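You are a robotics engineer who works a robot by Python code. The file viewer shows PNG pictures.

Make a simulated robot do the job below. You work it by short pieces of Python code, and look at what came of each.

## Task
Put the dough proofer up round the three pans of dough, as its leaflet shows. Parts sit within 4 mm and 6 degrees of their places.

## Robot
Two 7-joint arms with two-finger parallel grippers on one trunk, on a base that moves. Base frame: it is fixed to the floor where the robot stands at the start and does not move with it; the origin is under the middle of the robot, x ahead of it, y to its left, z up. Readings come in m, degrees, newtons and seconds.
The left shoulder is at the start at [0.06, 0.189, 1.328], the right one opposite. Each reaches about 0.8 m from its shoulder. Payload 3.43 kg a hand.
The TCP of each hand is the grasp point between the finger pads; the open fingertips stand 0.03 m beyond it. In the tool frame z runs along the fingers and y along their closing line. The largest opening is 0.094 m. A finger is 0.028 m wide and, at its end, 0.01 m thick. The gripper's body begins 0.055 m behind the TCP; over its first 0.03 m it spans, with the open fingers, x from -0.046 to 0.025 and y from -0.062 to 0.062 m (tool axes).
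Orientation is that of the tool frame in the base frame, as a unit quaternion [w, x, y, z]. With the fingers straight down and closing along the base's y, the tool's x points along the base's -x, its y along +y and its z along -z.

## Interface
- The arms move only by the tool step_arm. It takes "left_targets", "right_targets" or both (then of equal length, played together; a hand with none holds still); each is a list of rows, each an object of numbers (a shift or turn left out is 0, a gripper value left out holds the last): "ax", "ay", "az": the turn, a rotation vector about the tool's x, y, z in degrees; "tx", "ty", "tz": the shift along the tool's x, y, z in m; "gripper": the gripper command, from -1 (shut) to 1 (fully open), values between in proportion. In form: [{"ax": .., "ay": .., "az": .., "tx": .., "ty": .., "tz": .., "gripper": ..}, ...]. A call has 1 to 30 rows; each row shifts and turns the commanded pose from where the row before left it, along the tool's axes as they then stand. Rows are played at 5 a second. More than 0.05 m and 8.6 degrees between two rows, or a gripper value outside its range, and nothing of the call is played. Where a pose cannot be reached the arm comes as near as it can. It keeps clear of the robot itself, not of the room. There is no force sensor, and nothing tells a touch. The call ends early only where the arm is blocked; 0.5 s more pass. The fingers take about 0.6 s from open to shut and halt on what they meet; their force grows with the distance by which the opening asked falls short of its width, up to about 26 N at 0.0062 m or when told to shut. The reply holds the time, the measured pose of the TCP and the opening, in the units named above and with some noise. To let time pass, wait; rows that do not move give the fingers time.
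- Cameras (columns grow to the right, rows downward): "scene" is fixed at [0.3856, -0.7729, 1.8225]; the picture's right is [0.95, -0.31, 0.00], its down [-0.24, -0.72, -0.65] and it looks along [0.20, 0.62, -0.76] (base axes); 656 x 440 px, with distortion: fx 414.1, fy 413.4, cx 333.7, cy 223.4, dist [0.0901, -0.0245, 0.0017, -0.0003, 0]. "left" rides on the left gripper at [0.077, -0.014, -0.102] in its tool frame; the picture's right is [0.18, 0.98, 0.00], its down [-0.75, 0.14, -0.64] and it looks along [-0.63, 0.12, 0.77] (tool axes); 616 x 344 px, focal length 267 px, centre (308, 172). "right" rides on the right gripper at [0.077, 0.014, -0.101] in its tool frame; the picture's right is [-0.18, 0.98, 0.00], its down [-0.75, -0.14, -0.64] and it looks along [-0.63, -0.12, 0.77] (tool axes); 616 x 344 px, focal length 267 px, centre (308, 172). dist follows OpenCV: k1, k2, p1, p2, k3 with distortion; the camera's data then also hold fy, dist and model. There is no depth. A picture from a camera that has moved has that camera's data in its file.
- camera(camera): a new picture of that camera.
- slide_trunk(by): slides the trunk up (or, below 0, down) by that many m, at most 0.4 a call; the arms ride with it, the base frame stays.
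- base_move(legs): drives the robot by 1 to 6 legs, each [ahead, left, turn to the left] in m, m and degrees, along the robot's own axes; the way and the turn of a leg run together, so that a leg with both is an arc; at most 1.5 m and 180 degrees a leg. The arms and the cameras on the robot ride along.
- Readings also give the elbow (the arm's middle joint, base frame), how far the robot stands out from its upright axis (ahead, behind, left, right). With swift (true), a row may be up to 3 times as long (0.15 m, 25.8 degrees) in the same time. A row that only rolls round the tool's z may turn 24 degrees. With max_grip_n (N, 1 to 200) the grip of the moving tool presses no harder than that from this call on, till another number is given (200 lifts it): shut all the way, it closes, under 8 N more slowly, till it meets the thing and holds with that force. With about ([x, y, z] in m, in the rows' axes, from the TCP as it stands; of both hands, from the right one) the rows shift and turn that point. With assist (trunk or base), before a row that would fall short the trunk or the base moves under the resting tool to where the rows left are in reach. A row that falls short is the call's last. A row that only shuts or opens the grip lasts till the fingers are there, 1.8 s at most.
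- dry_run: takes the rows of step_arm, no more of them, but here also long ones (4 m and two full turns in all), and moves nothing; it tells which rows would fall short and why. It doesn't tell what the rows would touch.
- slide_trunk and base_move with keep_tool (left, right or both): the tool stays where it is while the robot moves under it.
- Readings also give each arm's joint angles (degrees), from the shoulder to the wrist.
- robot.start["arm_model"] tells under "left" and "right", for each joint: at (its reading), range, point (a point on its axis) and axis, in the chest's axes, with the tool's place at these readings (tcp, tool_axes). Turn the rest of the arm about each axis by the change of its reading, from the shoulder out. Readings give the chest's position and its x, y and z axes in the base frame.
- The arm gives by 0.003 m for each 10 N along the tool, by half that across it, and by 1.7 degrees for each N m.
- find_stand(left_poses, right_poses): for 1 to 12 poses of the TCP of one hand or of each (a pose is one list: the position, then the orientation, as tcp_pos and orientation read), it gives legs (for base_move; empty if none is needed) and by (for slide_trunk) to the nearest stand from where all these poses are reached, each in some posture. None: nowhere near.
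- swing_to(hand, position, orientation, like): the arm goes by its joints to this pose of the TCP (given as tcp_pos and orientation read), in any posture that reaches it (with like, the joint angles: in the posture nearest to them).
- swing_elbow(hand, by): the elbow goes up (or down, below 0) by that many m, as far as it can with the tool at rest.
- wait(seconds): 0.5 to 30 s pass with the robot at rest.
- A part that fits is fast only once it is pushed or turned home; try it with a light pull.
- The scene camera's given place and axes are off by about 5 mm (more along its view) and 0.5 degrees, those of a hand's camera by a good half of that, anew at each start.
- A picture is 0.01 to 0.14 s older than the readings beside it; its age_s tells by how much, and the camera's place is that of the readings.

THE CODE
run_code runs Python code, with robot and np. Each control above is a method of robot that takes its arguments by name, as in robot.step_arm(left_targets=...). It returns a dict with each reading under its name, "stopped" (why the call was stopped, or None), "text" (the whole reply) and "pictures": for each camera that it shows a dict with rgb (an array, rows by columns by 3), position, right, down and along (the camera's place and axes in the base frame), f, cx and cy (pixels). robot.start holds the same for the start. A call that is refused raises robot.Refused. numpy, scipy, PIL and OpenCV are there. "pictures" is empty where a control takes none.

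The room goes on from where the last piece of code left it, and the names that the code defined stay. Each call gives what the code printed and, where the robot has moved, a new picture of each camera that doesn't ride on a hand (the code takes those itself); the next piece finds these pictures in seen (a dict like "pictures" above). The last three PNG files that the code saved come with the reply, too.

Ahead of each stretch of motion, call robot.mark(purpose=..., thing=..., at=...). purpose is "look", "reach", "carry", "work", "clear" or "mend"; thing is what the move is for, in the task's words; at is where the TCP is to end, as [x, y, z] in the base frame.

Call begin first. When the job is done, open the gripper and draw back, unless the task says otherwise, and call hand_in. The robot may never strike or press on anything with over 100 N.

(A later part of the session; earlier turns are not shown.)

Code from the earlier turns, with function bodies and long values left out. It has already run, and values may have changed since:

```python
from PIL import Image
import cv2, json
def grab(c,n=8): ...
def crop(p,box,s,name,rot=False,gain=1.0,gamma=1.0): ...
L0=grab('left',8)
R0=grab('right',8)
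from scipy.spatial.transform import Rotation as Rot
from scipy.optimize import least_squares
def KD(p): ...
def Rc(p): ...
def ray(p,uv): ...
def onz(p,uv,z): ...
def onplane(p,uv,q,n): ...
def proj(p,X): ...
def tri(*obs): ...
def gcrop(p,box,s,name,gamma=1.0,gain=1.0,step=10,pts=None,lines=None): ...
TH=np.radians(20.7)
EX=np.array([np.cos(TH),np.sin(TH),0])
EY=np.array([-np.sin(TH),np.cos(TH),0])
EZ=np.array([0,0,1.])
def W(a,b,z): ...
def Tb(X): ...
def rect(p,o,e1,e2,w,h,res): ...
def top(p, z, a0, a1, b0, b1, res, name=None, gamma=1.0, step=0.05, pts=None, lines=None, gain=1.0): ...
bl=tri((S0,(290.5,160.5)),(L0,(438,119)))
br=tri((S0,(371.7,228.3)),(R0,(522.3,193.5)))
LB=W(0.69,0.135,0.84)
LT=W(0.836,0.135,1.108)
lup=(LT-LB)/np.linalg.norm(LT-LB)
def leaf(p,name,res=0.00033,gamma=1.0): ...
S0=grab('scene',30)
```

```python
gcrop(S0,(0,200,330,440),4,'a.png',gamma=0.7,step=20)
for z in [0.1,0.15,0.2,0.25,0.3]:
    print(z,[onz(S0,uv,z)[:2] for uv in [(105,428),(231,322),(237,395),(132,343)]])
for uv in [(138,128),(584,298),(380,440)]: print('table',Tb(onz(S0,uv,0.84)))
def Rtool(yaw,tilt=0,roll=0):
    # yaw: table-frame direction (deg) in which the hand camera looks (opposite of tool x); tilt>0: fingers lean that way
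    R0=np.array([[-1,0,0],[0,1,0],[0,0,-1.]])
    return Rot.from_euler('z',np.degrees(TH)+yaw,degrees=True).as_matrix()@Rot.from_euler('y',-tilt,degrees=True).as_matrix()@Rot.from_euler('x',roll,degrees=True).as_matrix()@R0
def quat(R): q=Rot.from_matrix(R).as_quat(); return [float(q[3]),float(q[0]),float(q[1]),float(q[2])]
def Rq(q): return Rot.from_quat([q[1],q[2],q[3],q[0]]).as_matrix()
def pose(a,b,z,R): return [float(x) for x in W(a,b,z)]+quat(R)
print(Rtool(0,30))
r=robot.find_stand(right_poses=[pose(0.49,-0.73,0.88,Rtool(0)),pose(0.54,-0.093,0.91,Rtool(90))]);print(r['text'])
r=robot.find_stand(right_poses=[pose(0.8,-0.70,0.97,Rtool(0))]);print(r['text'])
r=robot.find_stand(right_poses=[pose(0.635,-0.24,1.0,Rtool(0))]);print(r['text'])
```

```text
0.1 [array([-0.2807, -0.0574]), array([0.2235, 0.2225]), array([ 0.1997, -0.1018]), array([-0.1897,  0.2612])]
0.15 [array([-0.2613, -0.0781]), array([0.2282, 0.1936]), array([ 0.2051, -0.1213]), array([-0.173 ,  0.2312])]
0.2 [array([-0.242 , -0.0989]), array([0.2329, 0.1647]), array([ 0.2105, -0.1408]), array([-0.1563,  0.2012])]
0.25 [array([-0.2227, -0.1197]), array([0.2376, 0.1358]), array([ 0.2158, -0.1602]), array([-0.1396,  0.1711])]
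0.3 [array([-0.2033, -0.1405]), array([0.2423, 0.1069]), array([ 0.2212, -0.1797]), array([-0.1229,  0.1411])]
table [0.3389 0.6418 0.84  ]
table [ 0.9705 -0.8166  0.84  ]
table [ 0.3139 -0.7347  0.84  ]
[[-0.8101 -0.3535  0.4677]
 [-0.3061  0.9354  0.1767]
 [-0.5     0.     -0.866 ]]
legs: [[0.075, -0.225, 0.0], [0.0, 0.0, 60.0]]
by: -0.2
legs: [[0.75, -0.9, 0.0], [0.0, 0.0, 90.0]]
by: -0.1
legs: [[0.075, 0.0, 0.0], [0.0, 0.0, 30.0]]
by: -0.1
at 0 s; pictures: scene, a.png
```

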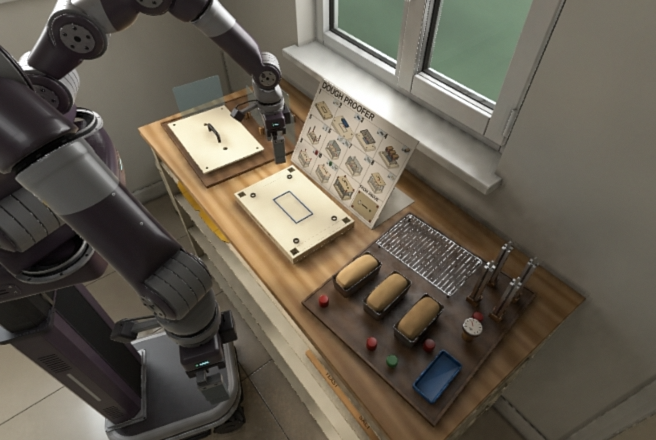

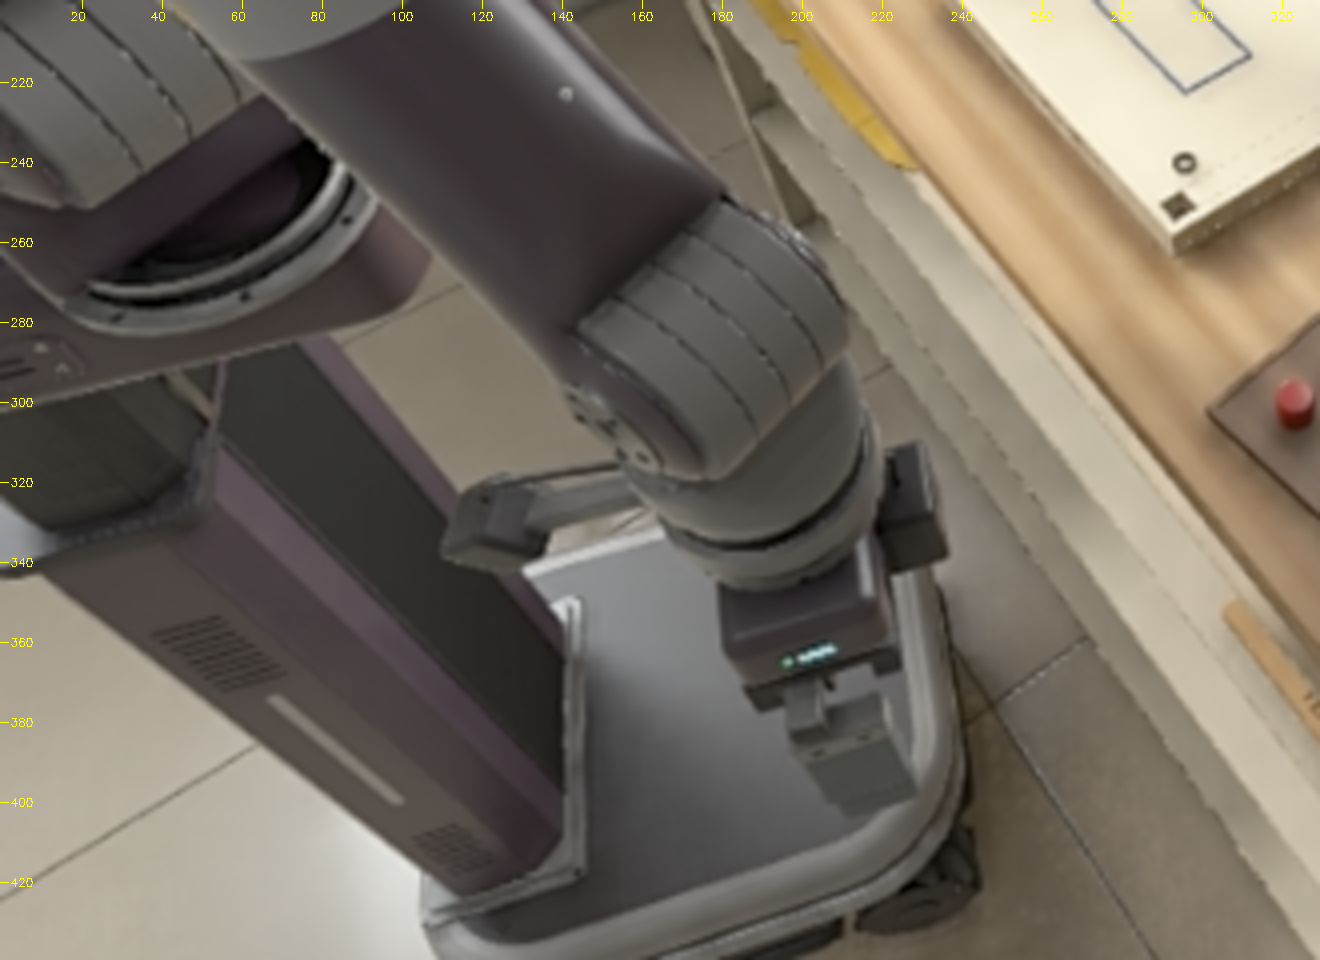

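```python
gcrop(S0,(170,180,420,440),4,'a.png',gamma=0.7,step=20)
gcrop(R0,(240,0,616,230),4,'b.png',gamma=0.8,step=20)
AM=robot.start['arm_model']
def fk_chest(h,q):
    m=AM[h];R=np.eye(3);t=np.zeros(3);pts=[]
    for i in range(7):
        ax=np.array(m['axis'][i]);ax=ax/np.linalg.norm(ax);p=np.array(m['point'][i])
        pts.append(R@p+t)
        Ri=Rot.from_rotvec(ax*np.radians(q[i]-m['at'][i])).as_matrix()
        t=t+R@(p-Ri@p);R=R@Ri
    return R@np.array(m['tcp'])+t,R@np.array(m['tool_axes']).T,np.array(pts)
def ik(h,X,R,stand,q0=None,margin=3):
    # stand=(a,b,heading in table frame,chest z)
    Rb=Rot.from_euler('z',np.degrees(TH)+stand[2],degrees=True).as_matrix();o=W(stand[0],stand[1],stand[3])
    Xc=Rb.T@(np.array(X)-o);Rl=Rb.T@R
    rg=np.array(AM[h]['range']);lo=rg[:,0]+margin;hi=rg[:,1]-margin
    if q0 is None: q0=[0,50,10,80,0,38,0]
    def f(q):
        p,Rr,_=fk_chest(h,q)
        return np.r_[(p-Xc)*1000,Rot.from_matrix(Rl.T@Rr).as_rotvec()*300,(q-np.array(q0))*0.002]
    s=least_squares(f,np.clip(q0,lo+1e-3,hi-1e-3),bounds=(lo,hi))
    return s.x.round(0),round(float(np.linalg.norm(s.fun[:6])),1)
print(fk_chest('right',[0,0,0,0,0,0,0])[2],fk_chest('right',[0,0,0,0,0,0,0])[0])
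for r_ in [0.45,0.5,0.53,0.55,0.58]:
    print(r_,[ (z,ik('right',W(0.06+r_,-0.189,0.95),Rtool(0),(0,0,0,z))) for z in [1.15,1.25,1.33]])
```

```text
[[ 0.058  -0.1878 -0.0993]
 [ 0.0579 -0.1877  0.0007]
 [ 0.0576 -0.1875  0.1594]
 [ 0.0921 -0.1873  0.3182]
 [ 0.0572 -0.1873  0.4047]
 [ 0.057  -0.1872  0.5886]
 [ 0.0569 -0.1871  0.6586]] [ 0.0567 -0.187   0.7936]
0.45 [(1.15, (array([ 0., 42., 11., 88.,  0., 40., -0.]), 0.0)), (1.25, (array([ 0., 54., 14., 82.,  0., 30., -0.]), 0.0)), (1.33, (array([ 0., 66., 15., 74.,  0., 25., -0.]), 0.0))]
0.5 [(1.15, (array([ 0., 51.,  6., 74.,  0., 49., -0.]), 0.0)), (1.25, (array([ 0., 63.,  8., 69.,  0., 40., -0.]), 0.0)), (1.33, (array([ 0., 76.,  8., 61.,  0., 36., -0.]), 0.0))]
0.53 [(1.15, (array([  0.,  65., -12.,  75.,   0.,  52.,  -0.]), 5.5)), (1.25, (array([ 0., 70.,  4., 59.,  0., 47., -0.]), 0.0)), (1.33, (array([ 0., 84.,  2., 50.,  0., 44., -0.]), 0.0))]
0.55 [(1.15, (array([  0.,  66., -12.,  72.,   0.,  52.,  -0.]), 16.2)), (1.25, (array([ 0., 79., -6., 55.,  0., 52., -0.]), 0.0)), (1.33, (array([ 0., 92., -3., 39.,  0., 52., -0.]), 0.0))]
0.58 [(1.15, (array([  0.,  69., -12.,  66.,   0.,  52.,  -0.]), 32.9)), (1.25, (array([  0.,  85., -12.,  53.,   0.,  52.,  -0.]), 18.6)), (1.33, (array([  0.,  98., -12.,  39.,   0.,  52.,  -0.]), 19.9))]
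at 0 s; pictures: a.png, b.png
```

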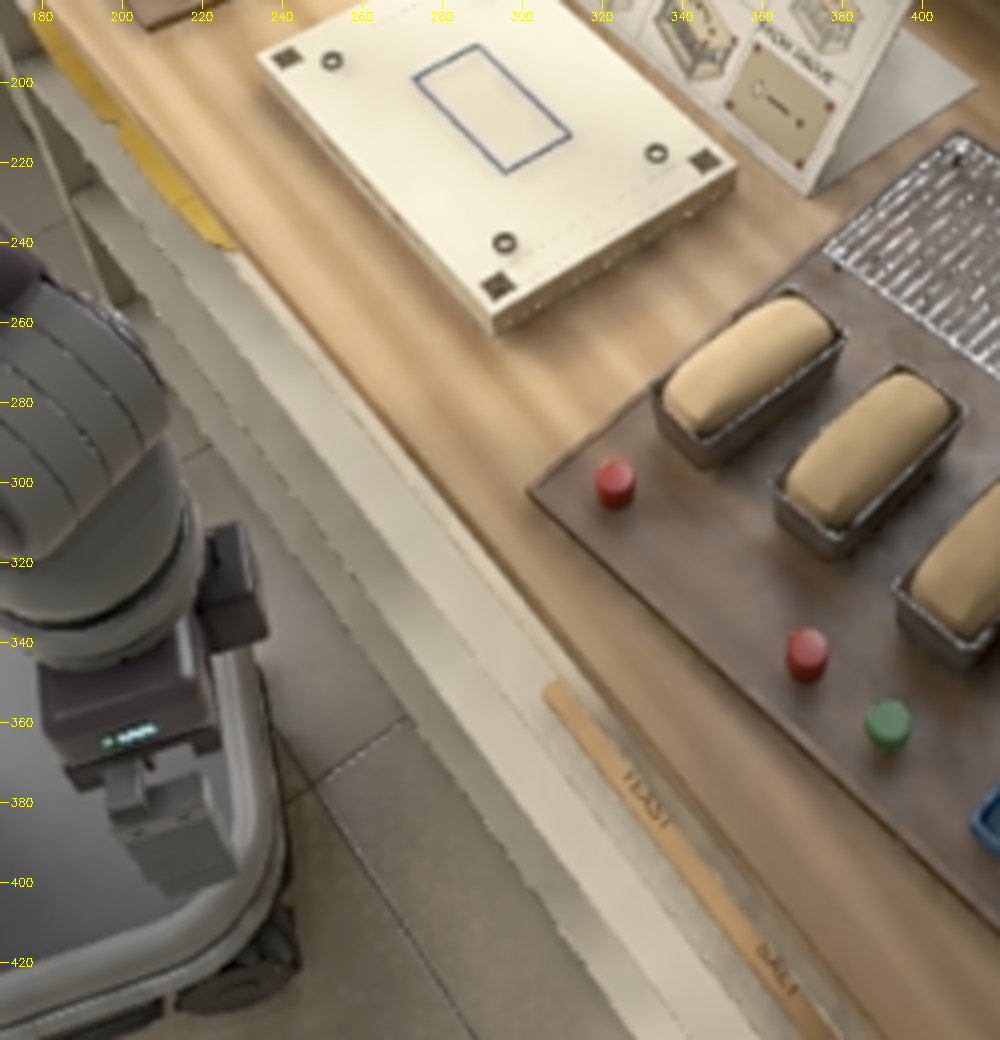

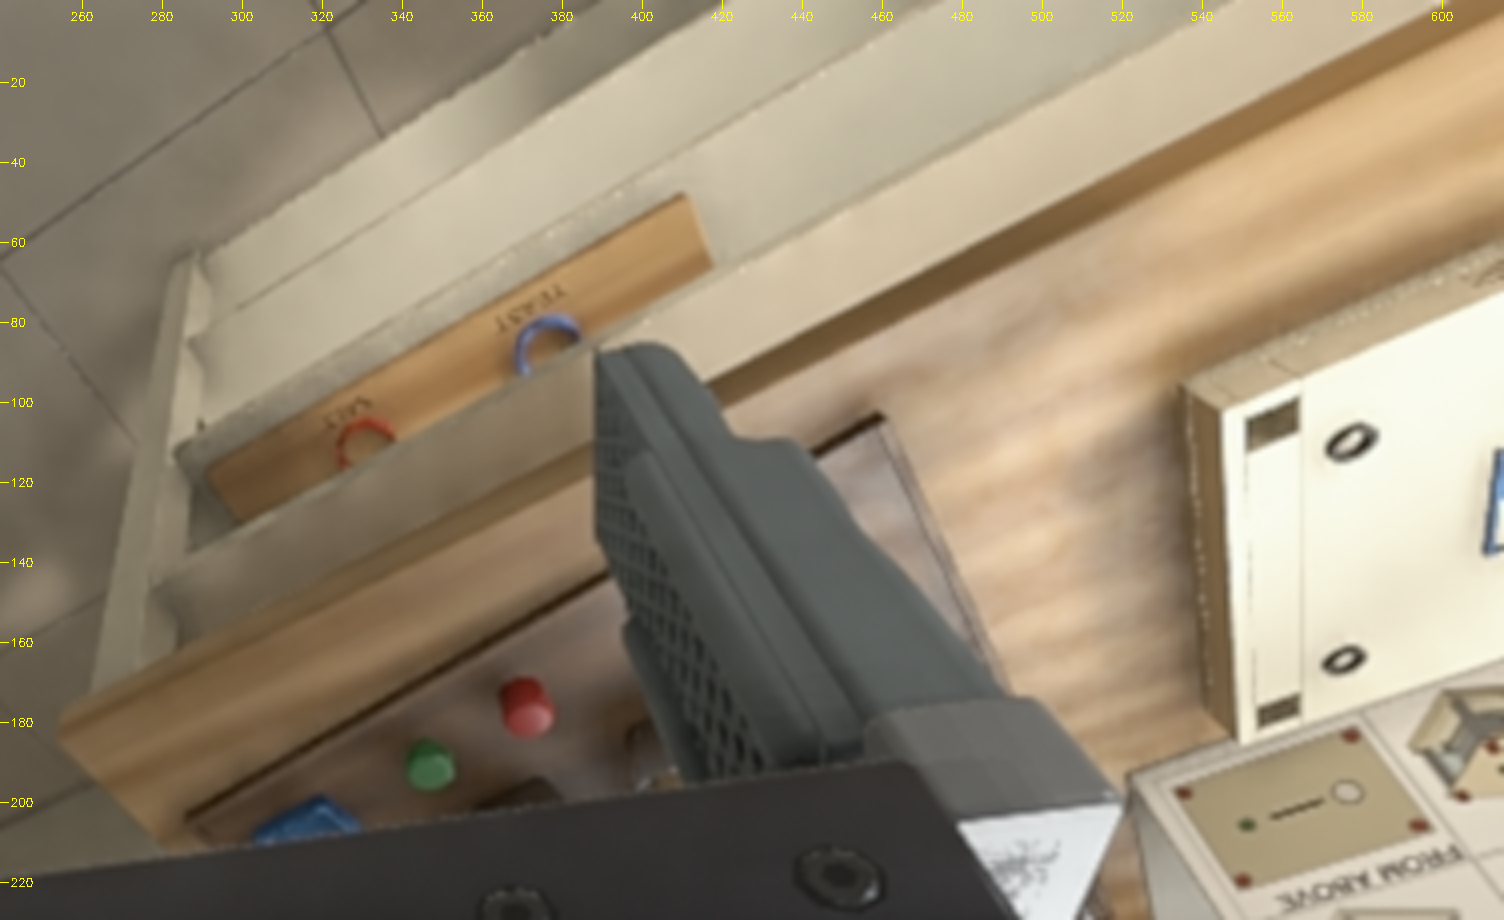

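```python
X,e=tri((S0,(305.5,352)),(R0,(410,47.5)));print('board',Tb(X),e)
print('leg foot',Tb(onz(R0,(283,64),0.0)),Tb(onz(S0,(197,255),0)))
for z in [0.03,0.08,0.15]: print('low shelf',z,Tb(onz(R0,(380,20),z)),Tb(onz(S0,(290,381),z)))
X,e=tri((S0,(301.7,301.7)),(R0,(460.5,104)));print('mat',Tb(X),e)
X,e=tri((S0,(292.5,257.8)),(R0,(545,101.7)));print('plate top',Tb(X),e)
X,e=tri((S0,(293,263)),(R0,(535,95)));print('plate bottom',Tb(X),e)
print('table corner',Tb(onz(R0,(254.5,184),0.843)))
tests={'tray':(0.49,-0.73,0.88,4,0),'trayP':(0.54,-0.093,0.91,90,0),'pan3':(0.57,-0.6,0.89,0,0),'panL':(0.54,-0.01,0.95,0,0),'rack':(0.74,-0.47,0.9,0,0),'postfar':(0.8,-0.70,0.97,0,0),'postfar30':(0.8,-0.70,0.97,0,30),'holeBL':(0.635,0.053,1.0,0,0),'holeBL30':(0.635,0.053,1.0,0,30)}
for st in [(0.09,-0.2,0,1.25),(0.06,-0.25,30,1.25),(0.06,-0.3,60,1.25),(0.11,-0.4,90,1.25)]:
    print(st,{k:ik('right',W(*v[:3]),Rtool(v[3],v[4]),st)[1] for k,v in tests.items()})
```

```text
board [ 0.3701 -0.3613  0.5215] [3.7, 3.7]
leg foot [ 0.3423 -0.8129  0.    ] [0.3553 0.651  0.    ]
low shelf 0.03 [ 0.3989 -0.3553  0.03  ] [ 0.355  -0.2302  0.03  ]
low shelf 0.08 [ 0.3849 -0.3608  0.08  ] [ 0.3476 -0.2477  0.08  ]
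low shelf 0.15 [ 0.3654 -0.3684  0.15  ] [ 0.3371 -0.2723  0.15  ]
mat [ 0.373  -0.3695  0.8509] [1.6, 1.6]
plate top [ 0.4296 -0.2496  0.8704] [1.8, 1.8]
plate bottom [ 0.4294 -0.2491  0.844 ] [2.2, 2.2]
table corner [ 0.3375 -0.8168  0.843 ]
(0.09, -0.2, 0, 1.25) {'tray': 0.0, 'trayP': 0.0, 'pan3': 0.0, 'panL': 0.0, 'rack': 28.7, 'postfar': 116.7, 'postfar30': 40.9, 'holeBL': 71.1, 'holeBL30': 0.0}
(0.06, -0.25, 30, 1.25) {'tray': 0.0, 'trayP': 0.0, 'pan3': 0.0, 'panL': 0.0, 'rack': 0.0, 'postfar': 81.7, 'postfar30': 1.1, 'holeBL': 43.1, 'holeBL30': 0.0}
(0.06, -0.3, 60, 1.25) {'tray': 0.0, 'trayP': 0.0, 'pan3': 0.0, 'panL': 0.0, 'rack': 0.0, 'postfar': 67.3, 'postfar30': 0.0, 'holeBL': 5.8, 'holeBL30': 0.0}
(0.11, -0.4, 90, 1.25) {'tray': 166.8, 'trayP': 0.0, 'pan3': 40.4, 'panL': 0.0, 'rack': 0.0, 'postfar': 42.3, 'postfar30': 45.6, 'holeBL': 0.0, 'holeBL30': 0.0}
at 0 s; pictures: none, as the robot has not moved
```

```python
from scipy.spatial.transform import Slerp
r=robot.camera(camera='left');print(r.keys());print(r['text'][:600])
ps=np.array([robot.camera(camera='left')['pictures']['left']['position'] for _ in range(6)]);print(ps)
CAMN={'left':dict(p=np.array([0.077,-0.014,-0.102])),'right':dict(p=np.array([0.077,0.014,-0.101]))}
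CMD={h:[np.array(robot.start[h+'_tcp_pos']),Rq(robot.start[h+'_orientation'])] for h in ['left','right']}
GR={'left':1.0,'right':1.0}
LAST=[robot.start]
def g_of(w): return float(np.clip(w/0.094*2-1,-1,1))
def plan(h,wps,v=0.04,w=7.5,blend=0.04,acc=0.016,vend=None,start=None):
    """wps: (pos, R or None, gripper or None[, speed limit for the stretch]); returns poses"""
    p0,R0=start if start else CMD[h]
    Ps=[np.array(p0)];Rs=[R0];Gs=[GR[h]];Vs=[]
    for wp in wps:
        Ps.append(np.array(wp[0],float));Rs.append(wp[1] if wp[1] is not None else Rs[-1]);Gs.append(wp[2] if len(wp)>2 and wp[2] is not None else Gs[-1]);Vs.append(wp[3] if len(wp)>3 else v)
    P=[Ps[0]];Q=[Rot.from_matrix(Rs[0]).as_quat()];G=[Gs[0]];V=[Vs[0]];corn=[]
    for i in range(len(Ps)-1):
        ang=np.degrees(Rot.from_matrix(Rs[i].T@Rs[i+1]).magnitude())
        L=max(np.linalg.norm(Ps[i+1]-Ps[i]),ang*v/w,1e-3);n=max(int(L/0.0005),2)
        t=np.linspace(0,1,n+1)[1:];qs=Slerp([0,1],Rot.from_matrix([Rs[i],Rs[i+1]]))(t).as_quat()
        for k in range(n):
            q=qs[k] if qs[k]@Q[-1]>0 else -qs[k]
            P.append(Ps[i]+(Ps[i+1]-Ps[i])*t[k]);Q.append(q);G.append(Gs[i]+(Gs[i+1]-Gs[i])*t[k]);V.append(Vs[i])
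        corn.append(len(P)-1)
    P=np.array(P);Q=np.array(Q);G=np.array(G);V=np.array(V);N=len(P)
    cs=[0]+corn
    for j in range(1,len(cs)-1):
        c=cs[j];bl=blend[j-1] if hasattr(blend,'__len__') else blend
        m=int(min(bl/0.0005,(c-cs[j-1])*0.5,(cs[j+1]-c)*0.5))
        if m>1:
            t=np.linspace(0,1,2*m+1)[:,None]
            for A in (P,Q): A[c-m:c+m+1]=(1-t)**2*A[c-m].copy()+2*t*(1-t)*A[c].copy()+t*t*A[c+m].copy()
    Q/=np.linalg.norm(Q,axis=1)[:,None];RR=Rot.from_quat(Q)
    ds=np.maximum(np.linalg.norm(np.diff(P,axis=0),axis=1),np.degrees((RR[:-1].inv()*RR[1:]).magnitude())*v/w);ds=np.maximum(ds,1e-5)
    U=V.copy();U[0]=0.003;U[-1]=vend or 0.002
    for k in range(1,N): U[k]=min(U[k],np.sqrt(U[k-1]**2+2*acc*ds[k-1]))
    for k in range(N-2,-1,-1): U[k]=min(U[k],np.sqrt(U[k+1]**2+2*acc*ds[k]))
    T=np.r_[0,np.cumsum(ds/((U[1:]+U[:-1])/2))];n=max(int(np.ceil(T[-1])),1)
    idx=np.interp(np.linspace(0,T[-1],n+1)[1:],T,np.arange(N));out=[]
    for x in idx:
        k=min(int(x),N-2);f=x-k
        out.append((P[k]*(1-f)+P[k+1]*f,Rot.from_quat(Q[k]*(1-f)+Q[k+1]*f).as_matrix(),float(G[k]*(1-f)+G[k+1]*f)))
    return out
def rows_of(h,poses,start=None):
    p,R=start if start else CMD[h];rows=[]
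    for p1,R1,g in poses:
        t=R.T@(p1-p);a=np.degrees(Rot.from_matrix(R.T@R1).as_rotvec())
        rows.append(dict(tx=float(t[0]),ty=float(t[1]),tz=float(t[2]),ax=float(a[0]),ay=float(a[1]),az=float(a[2]),gripper=float(np.clip(g,-1,1))));p,R=p1,R1
    return rows
def dry(h,wps,**k):
    ps=plan(h,wps,**k)
    if len(ps)>30: ps=[ps[int(round(i))] for i in np.linspace(0,len(ps)-1,30)]
    r=robot.dry_run(**{h+'_targets':rows_of(h,ps)});print(len(ps),'rows;',r['text'])
Rlook=Rtool(0,28)
Plook=W(0.575,-0.08,1.145)-Rlook@CAMN['left']['p'];print(Tb(Plook))
dry('left',[(Plook,Rlook,g_of(0.02))])
```

```text
dict_keys(['stopped', 'text', 'taken', 'pictures'])
taken
[[0.437  0.1299 1.2126]
 [0.437  0.1299 1.2126]
 [0.437  0.1299 1.2126]
 [0.437  0.1299 1.2126]
 [0.437  0.1299 1.2126]
 [0.437  0.1299 1.2126]]
[ 0.6909 -0.066   1.0911]
7 rows; every row is in reach
at 0 s; pictures: scene
```

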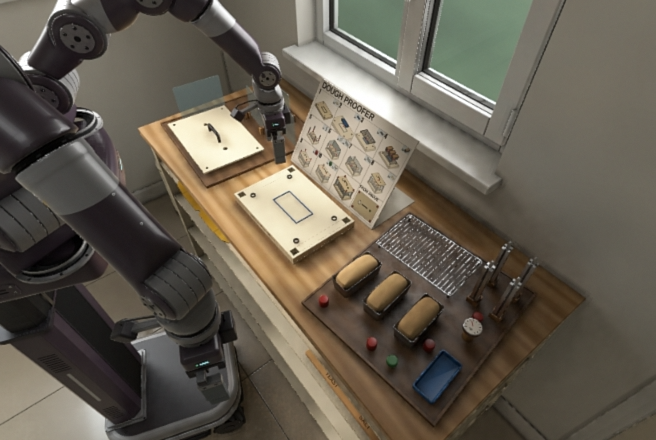

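```python
def nomcam(h):
    s=1 if h=='left' else -1;cy=0.9829;sy=0.1842*s;sp=0.6415;cp=np.sqrt(1-sp*sp)
    M=np.array([[sy,cy,0],[-cp*cy,cp*sy,-sp],[-sp*cy,sp*sy,cp]]);U,_,Vt=np.linalg.svd(M);return U@Vt
CAMN={'left':dict(p=np.array([0.077,-0.0143,-0.1015]),R=nomcam('left')),'right':dict(p=np.array([0.077,0.0143,-0.1015]),R=nomcam('right'))}
def toolpose(h,p):
    R=Rc(p).T@CAMN[h]['R'];return np.array(p['position'])-R@CAMN[h]['p'],R
LOG=[]
def now(h):
    return toolpose(h,robot.camera(camera=h)['pictures'][h])
def ypr(R):
    M=Rot.from_euler('z',-TH).as_matrix()@R@np.diag([-1,1,-1.]);y,t,r=Rot.from_matrix(M).as_euler('ZYX',degrees=True);return np.array([y,-t,r]).round(2)
def report(h,r):
    p,R=now(h);LOG.append((h,p,R,np.array(r[h+'_tcp_pos']),Rq(r[h+'_orientation'])));LAST[0]=r
    print(h,'t',r['time'],'stop',r['stopped'],'tcp',Tb(p),ypr(R),'err mm',((Tb(p)-Tb(CMD[h][0]))*1000).round(1),'deg',np.degrees(Rot.from_matrix(R@CMD[h][1].T).as_rotvec()).round(2),'w',r[h+'_width'],'q',r[h+'_joint angles'],'chest z',r['chest position'][2])
def sync(h): CMD[h]=list(now(h))
def play(h,ps,**kw):
    for i in range(0,len(ps),30):
        part=ps[i:i+30];r=robot.step_arm(**{h+'_targets':rows_of(h,part)},**kw)
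        CMD[h]=[part[-1][0],part[-1][1]];GR[h]=part[-1][2]
        if r['stopped']:
            print('STOPPED',r['text']);report(h,r);sync(h);raise RuntimeError('stopped')
    report(h,r);return r
def go(h,wps,kw={},**k): return play(h,plan(h,wps,**k),**kw)
def grip(h,g,**kw): return play(h,[(CMD[h][0],CMD[h][1],g)],**kw)
def mark(purpose,thing,at): robot.mark(purpose=purpose,thing=thing,at=[round(float(x),4) for x in at])
PICS={}
def shot(h,name,n=6):
    p=grab(h,n);p['cam']=h
    if h!='scene': p['tp'],p['tR']=toolpose(h,p)
    PICS[name]=p;return p
for nm,p,h in [('S0',S0,'scene'),('L0',L0,'left'),('R0',R0,'right')]:
    p['cam']=h;PICS[nm]=p
    if h!='scene': p['tp'],p['tR']=toolpose(h,p)
sync('left');sync('right');print(CMD)
mark('look','leaflet',Plook)
r=go('left',[(Plook,Rlook,g_of(0.02))],v=0.035)
print(r['text'])
L1=shot('left','L1',12)
crop(L1,(0,0,616,344),2,'a.png',rot=True)
leaf(L1,'b.png',res=0.0003)
```

```text
{'left': [array([0.514 , 0.1443, 1.1111]), array([[-1.    , -0.    ,  0.0002],
       [-0.    ,  1.    ,  0.0007],
       [-0.0002,  0.0007, -1.    ]])], 'right': [array([ 0.2936, -0.4608,  1.1979]), array([[-1.    , -0.    , -0.    ],
       [-0.    ,  1.    ,  0.0006],
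       [ 0.    ,  0.0006, -1.    ]])]}
left t 2.4 stop None tcp [ 0.6908 -0.0675  1.0904] [-0.16 28.13  0.04] err mm [-0.1 -1.5 -0.7] deg [ 0.08 -0.11 -0.14] w 0.0198 q [-4.3, 61.4, 5.2, 67.2, -30.2, 23.2, 50.4] chest z 1.3283
time: 2.4
left_tcp_pos: [0.6697, 0.1831, 1.0908]
left_orientation: [0.239, -0.173, 0.954, 0.044]
left_width: 0.0198
left_joint angles: [-4.3, 61.4, 5.2, 67.2, -30.2, 23.2, 50.4]
left_elbow: [0.3581, 0.1647, 1.4346]
right_tcp_pos: [0.2943, -0.4603, 1.1979]
right_orientation: [-0.002, 0.0, 1.0, 0.001]
right_width: 0.0939
right_joint angles: [49.5, 13.4, 22.2, 104.8, 0.0, 39.6, -49.5]
right_elbow: [0.1633, -0.3091, 1.5895]
left joints allow a turn about the tool's z of: [220.0, -120.0]
trunk travel left (down, up): [-0.9, 0.09]
robot x, y, heading: [-0.0033, -0.0023, -0.1]
stands out: [0.7, 0.23, 0.258, 0.523]
chest position: [0.0033, -0.0009, 1.3283]
chest axes: [[1.0, 0.0, -0.002], [0.0, 1.0, 0.0008], [0.002, -0.0008, 1.0]]
at 2 s; pictures: scene, a.png, b.png
```

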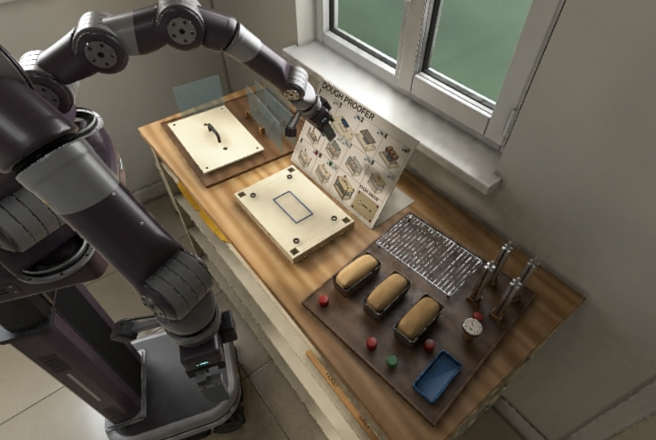

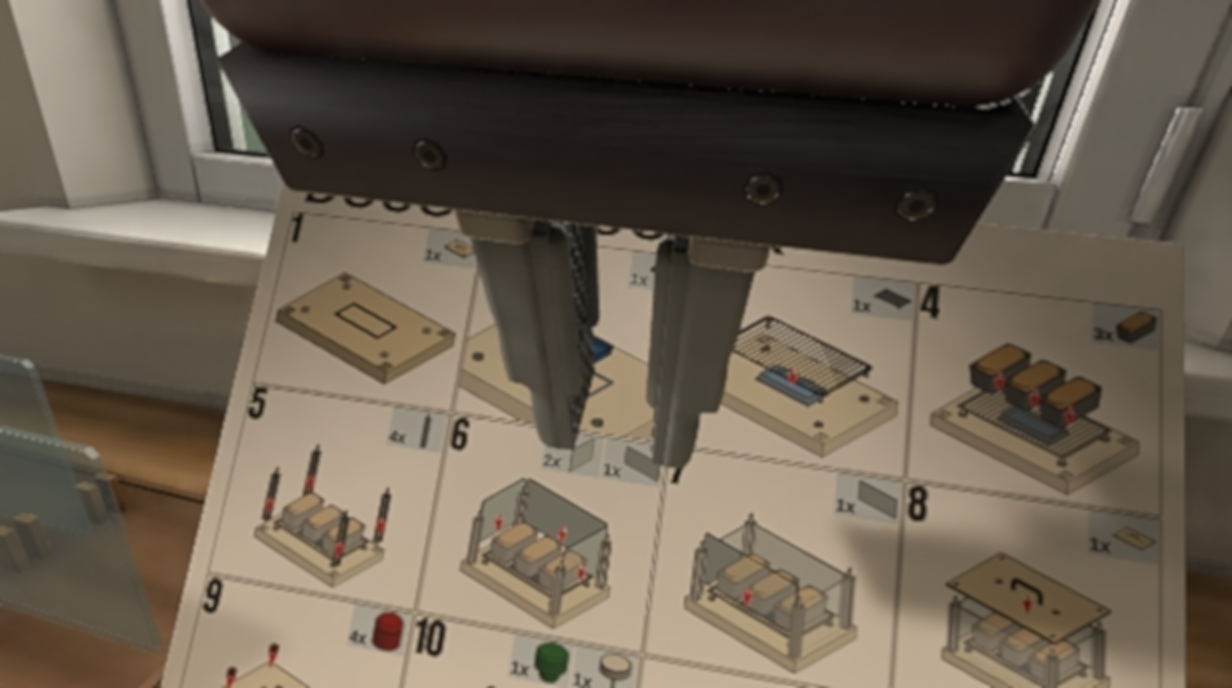

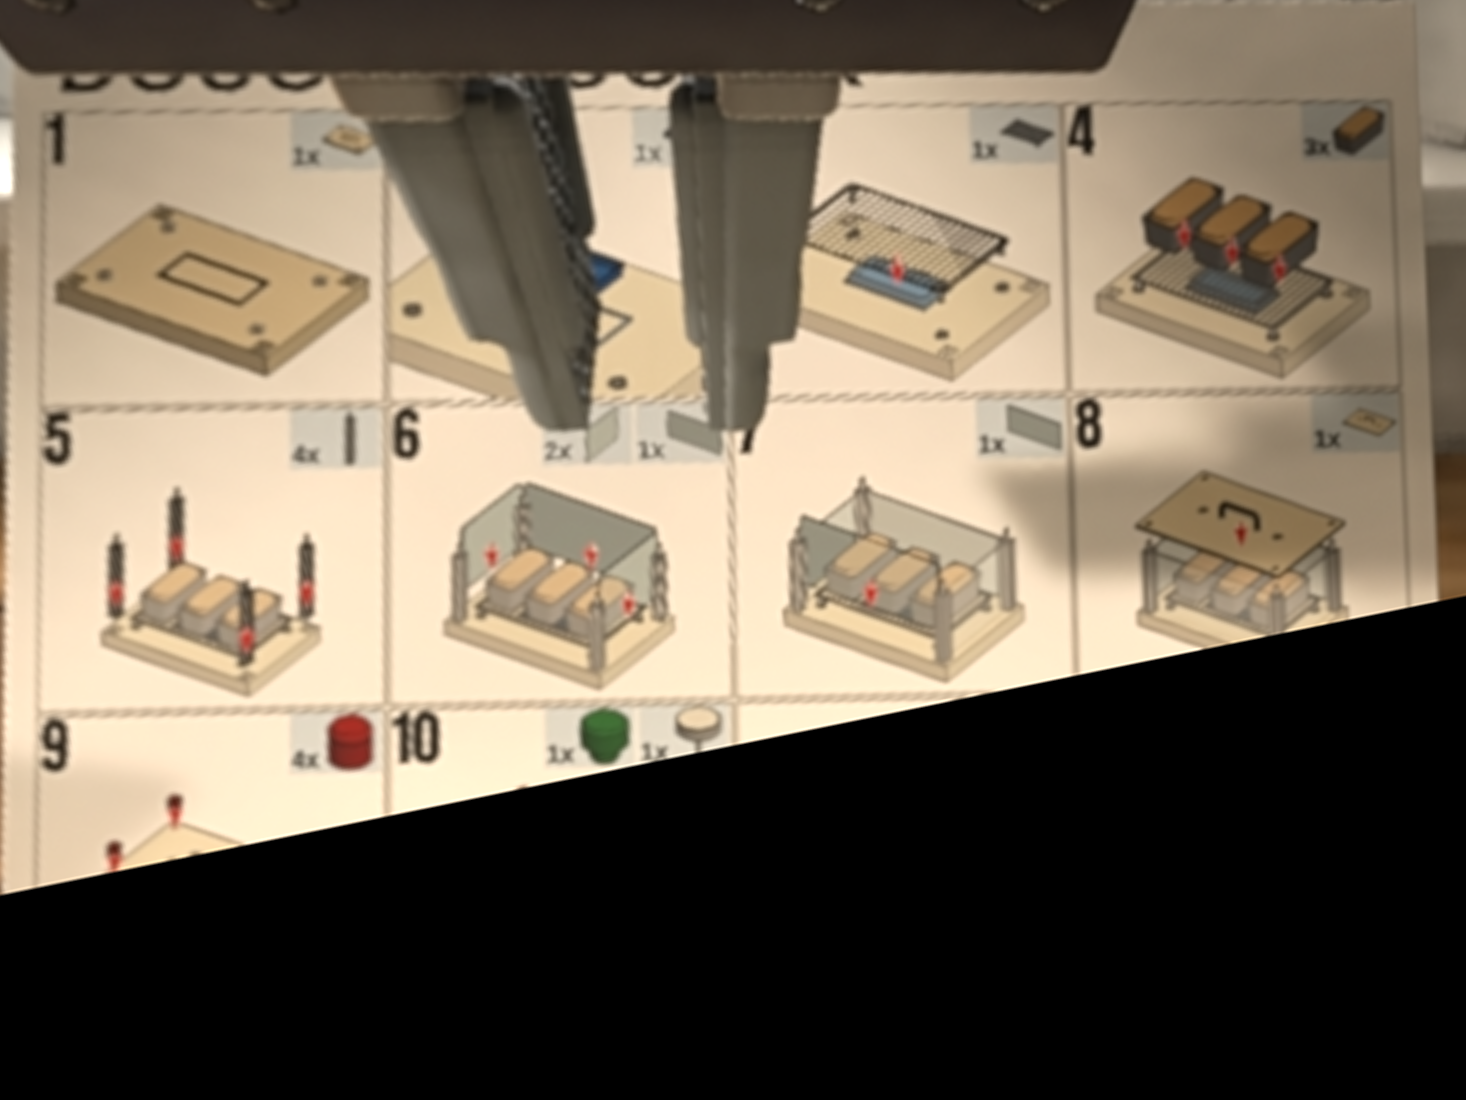

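```python
L1=shot('left','L1',30);S1=shot('scene','S1',20)
def sharp(im,s,k=1.2):
    return im+k*(im-cv2.GaussianBlur(im,(0,0),s))
def leafz(p,x0,y0,w,h,res,name,k=1.0):
    im=rect(p,LT+lup*0.01-EY*x0-lup*y0,-EY,-lup,w,h,res)
    im=sharp(im,0.0011/res,k)
    lo,hi=np.percentile(im,[0.2,99.5]); im=np.clip((im-lo)/(hi-lo),0,1)*255
    Image.fromarray(im.astype(np.uint8)).save(name);return im
leafz(L1,0.235,0.04,0.185,0.08,0.00012,'a.png')
leafz(L1,0.02,0.135,0.2,0.08,0.00013,'b.png')
gcrop(S1,(160,60,310,190),8,'c.png',gamma=0.8)
```

```text
at 2 s; pictures: a.png, b.png, c.png
```

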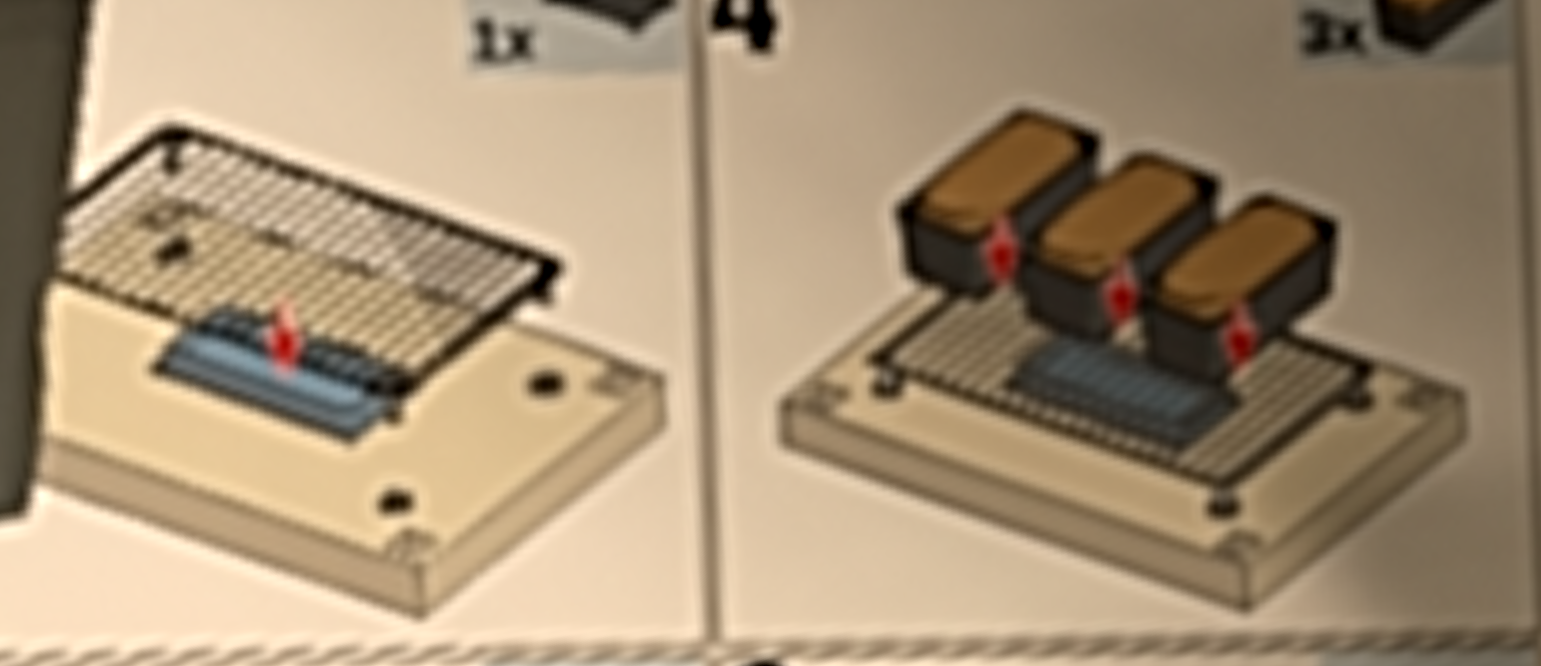

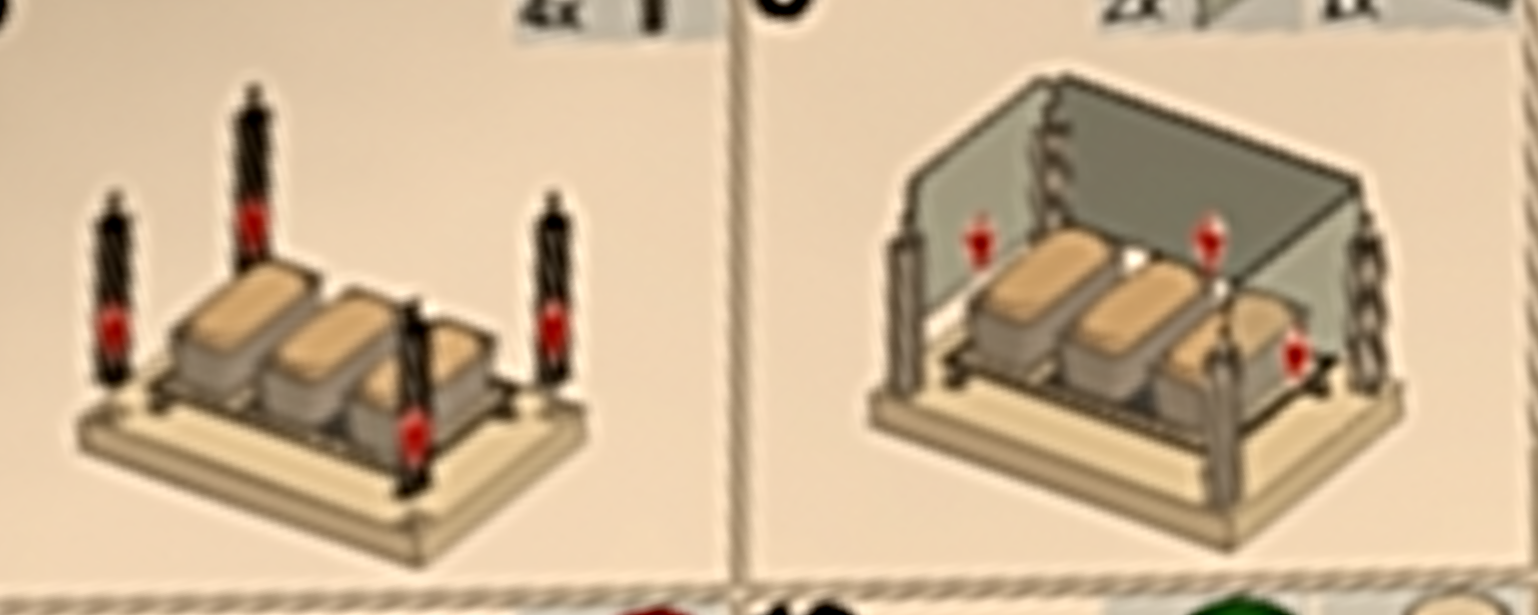

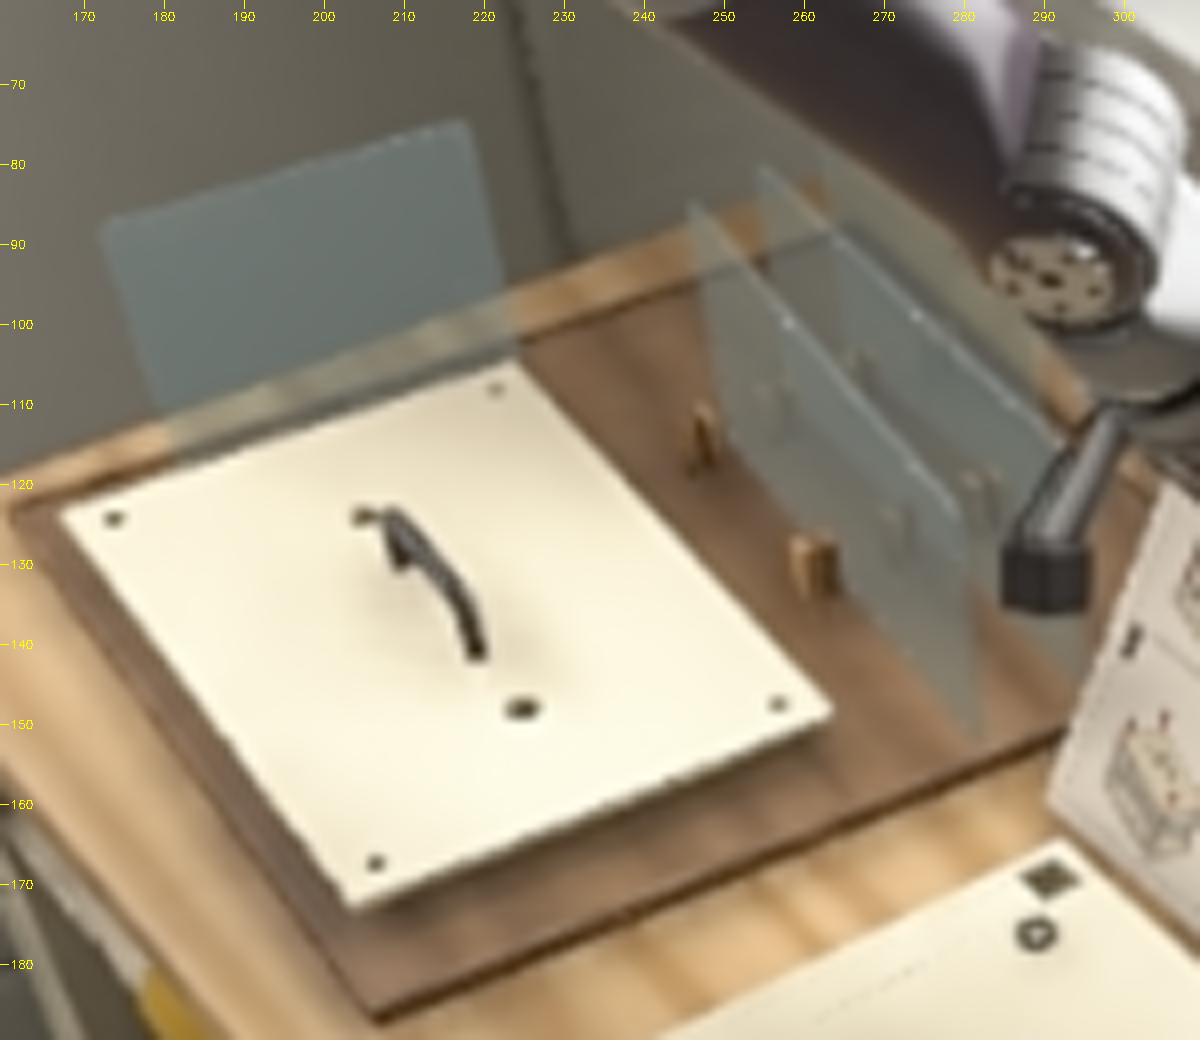

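```python
def stand():
    r=LAST[0];x,y,hd=r['robot x, y, heading'];return np.r_[Tb([x,y,0])[:2],hd-np.degrees(TH)]
def leg(a,b,hd,frm=None):
    s=stand() if frm is None else frm;th=np.radians(hd-s[2]);d=np.array([a-s[0],b-s[1]]);an=-(np.radians(s[2])+th/2)
    d=np.array([[np.cos(an),-np.sin(an)],[np.sin(an),np.cos(an)]])@d/np.sinc(th/2/np.pi)
    return [float(d[0]),float(d[1]),float(np.degrees(th))]
def ride(h,a,b,hd):
    s=stand();p,R=CMD[h];Rz=Rot.from_euler('z',hd-s[2],degrees=True).as_matrix()
    return W(a,b,0)+Rz@(p-W(s[0],s[1],0))
def drive(a,b,hd,**kw):
    r=robot.base_move(legs=[leg(a,b,hd)],**kw);LAST[0]=r
    sync('left');sync('right')
    print('drive stop',r['stopped'],'t',r['time'],'stand',stand().round(3),'chest',Tb(r['chest position']),'L',Tb(CMD['left'][0]),ypr(CMD['left'][1]),'R',Tb(CMD['right'][0]),ypr(CMD['right'][1]))
    return r
print(stand(),leg(0.035,-0.36,60),Tb(ride('right',0.035,-0.36,60)),Tb(ride('left',0.035,-0.36,60)))
mark('reach','water tray',ride('right',0.035,-0.36,60))
r=drive(0.035,-0.36,60)
print(r['text'])
R1=shot('right','R1');L2=shot('left','L2')
crop(R1,(0,0,616,344),2,'a.png',rot=True)
crop(L2,(0,0,616,344),2,'b.png',rot=True)
```

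```text
[ -0.0039  -0.001  -20.8   ] [-0.09115395544325314, -0.3821503353826498, 80.8] [ 0.5805 -0.3312  1.1979] [0.2103 0.3154 1.0911]
drive stop None t 6.4 stand [ 0.038 -0.357 60.7  ] chest [ 0.0397 -0.354   1.3275] L [0.2069 0.3181 1.0908] [81.23 28.11 -0.04] R [ 0.5831 -0.3244  1.1996] [60.71 -0.09  0.  ]
time: 6.4
left_tcp_pos: [0.0813, 0.3696, 1.0899]
left_orientation: [-0.152, 0.753, -0.612, -0.187]
left_width: 0.0198
left_joint angles: [-4.3, 61.6, 5.1, 67.0, -29.9, 23.3, 50.1]
left_elbow: [0.0509, 0.0595, 1.4343]
right_tcp_pos: [0.6618, -0.0982, 1.1987]
right_orientation: [-0.001, -0.652, 0.758, -0.001]
right_width: 0.0939
right_joint angles: [49.5, 13.5, 22.2, 104.7, 0.0, 39.6, -49.5]
right_elbow: [0.495, -0.2028, 1.5891]
trunk travel left (down, up): [-0.9, 0.09]
robot x, y, heading: [0.1613, -0.3206, 81.4]
stands out: [0.701, 0.26, 0.259, 0.522]
chest position: [0.1623, -0.3171, 1.3275]
chest axes: [[0.1507, 0.9886, -0.0019], [-0.9886, 0.1507, 0.0003], [0.0006, 0.0018, 1.0]]
cut short: leg 1
at 6 s; pictures: scene, a.png, b.png
```

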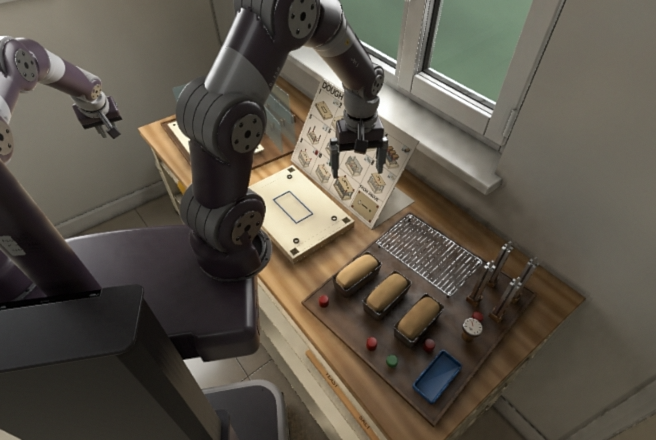

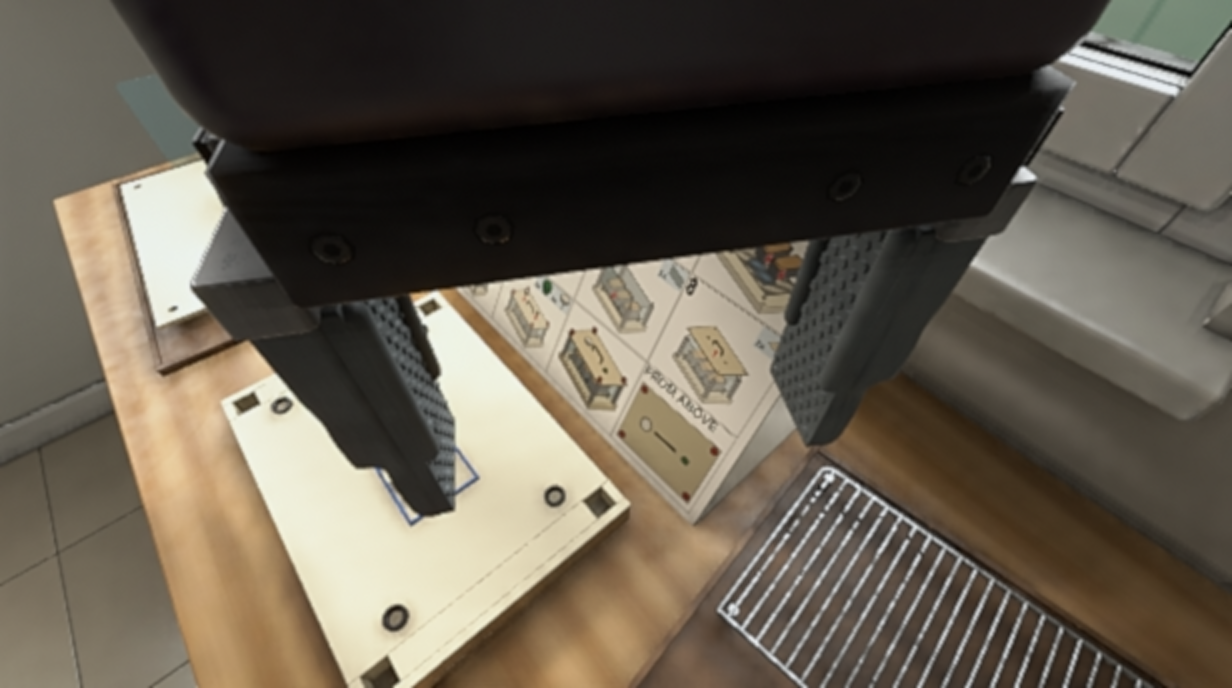

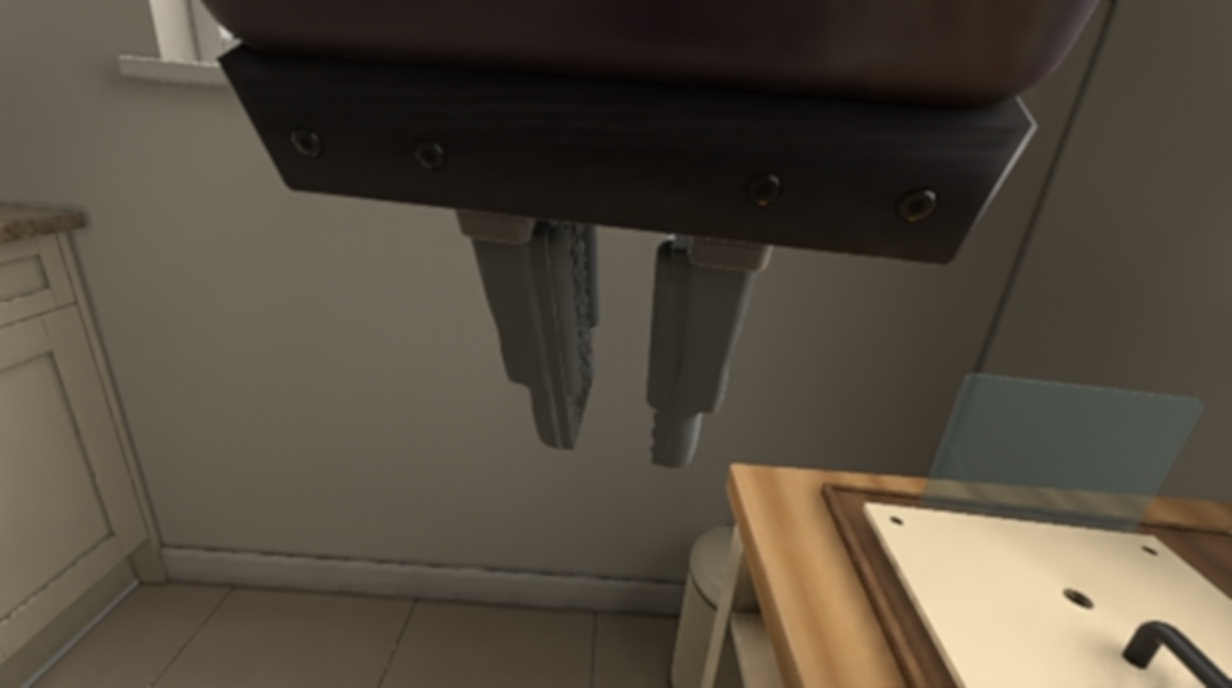

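```python
S2=shot('scene','S2',10)
print('base corner',[Tb(onz(S2,(283,400),z)) for z in (0.15,0.25)])
gcrop(R1,(0,0,280,140),5,'a.png',gamma=0.9)
gcrop(S2,(360,200,550,420),6,'b.png',gamma=0.8)
top(R1,0.872,0.6,0.85,-0.62,-0.25,0.0003,'c.png',step=0.02)
```

```text
base corner [array([ 0.2759, -0.3141,  0.15  ]), array([ 0.2646, -0.3467,  0.25  ])]
at 6 s; pictures: a.png, b.png, c.png
```

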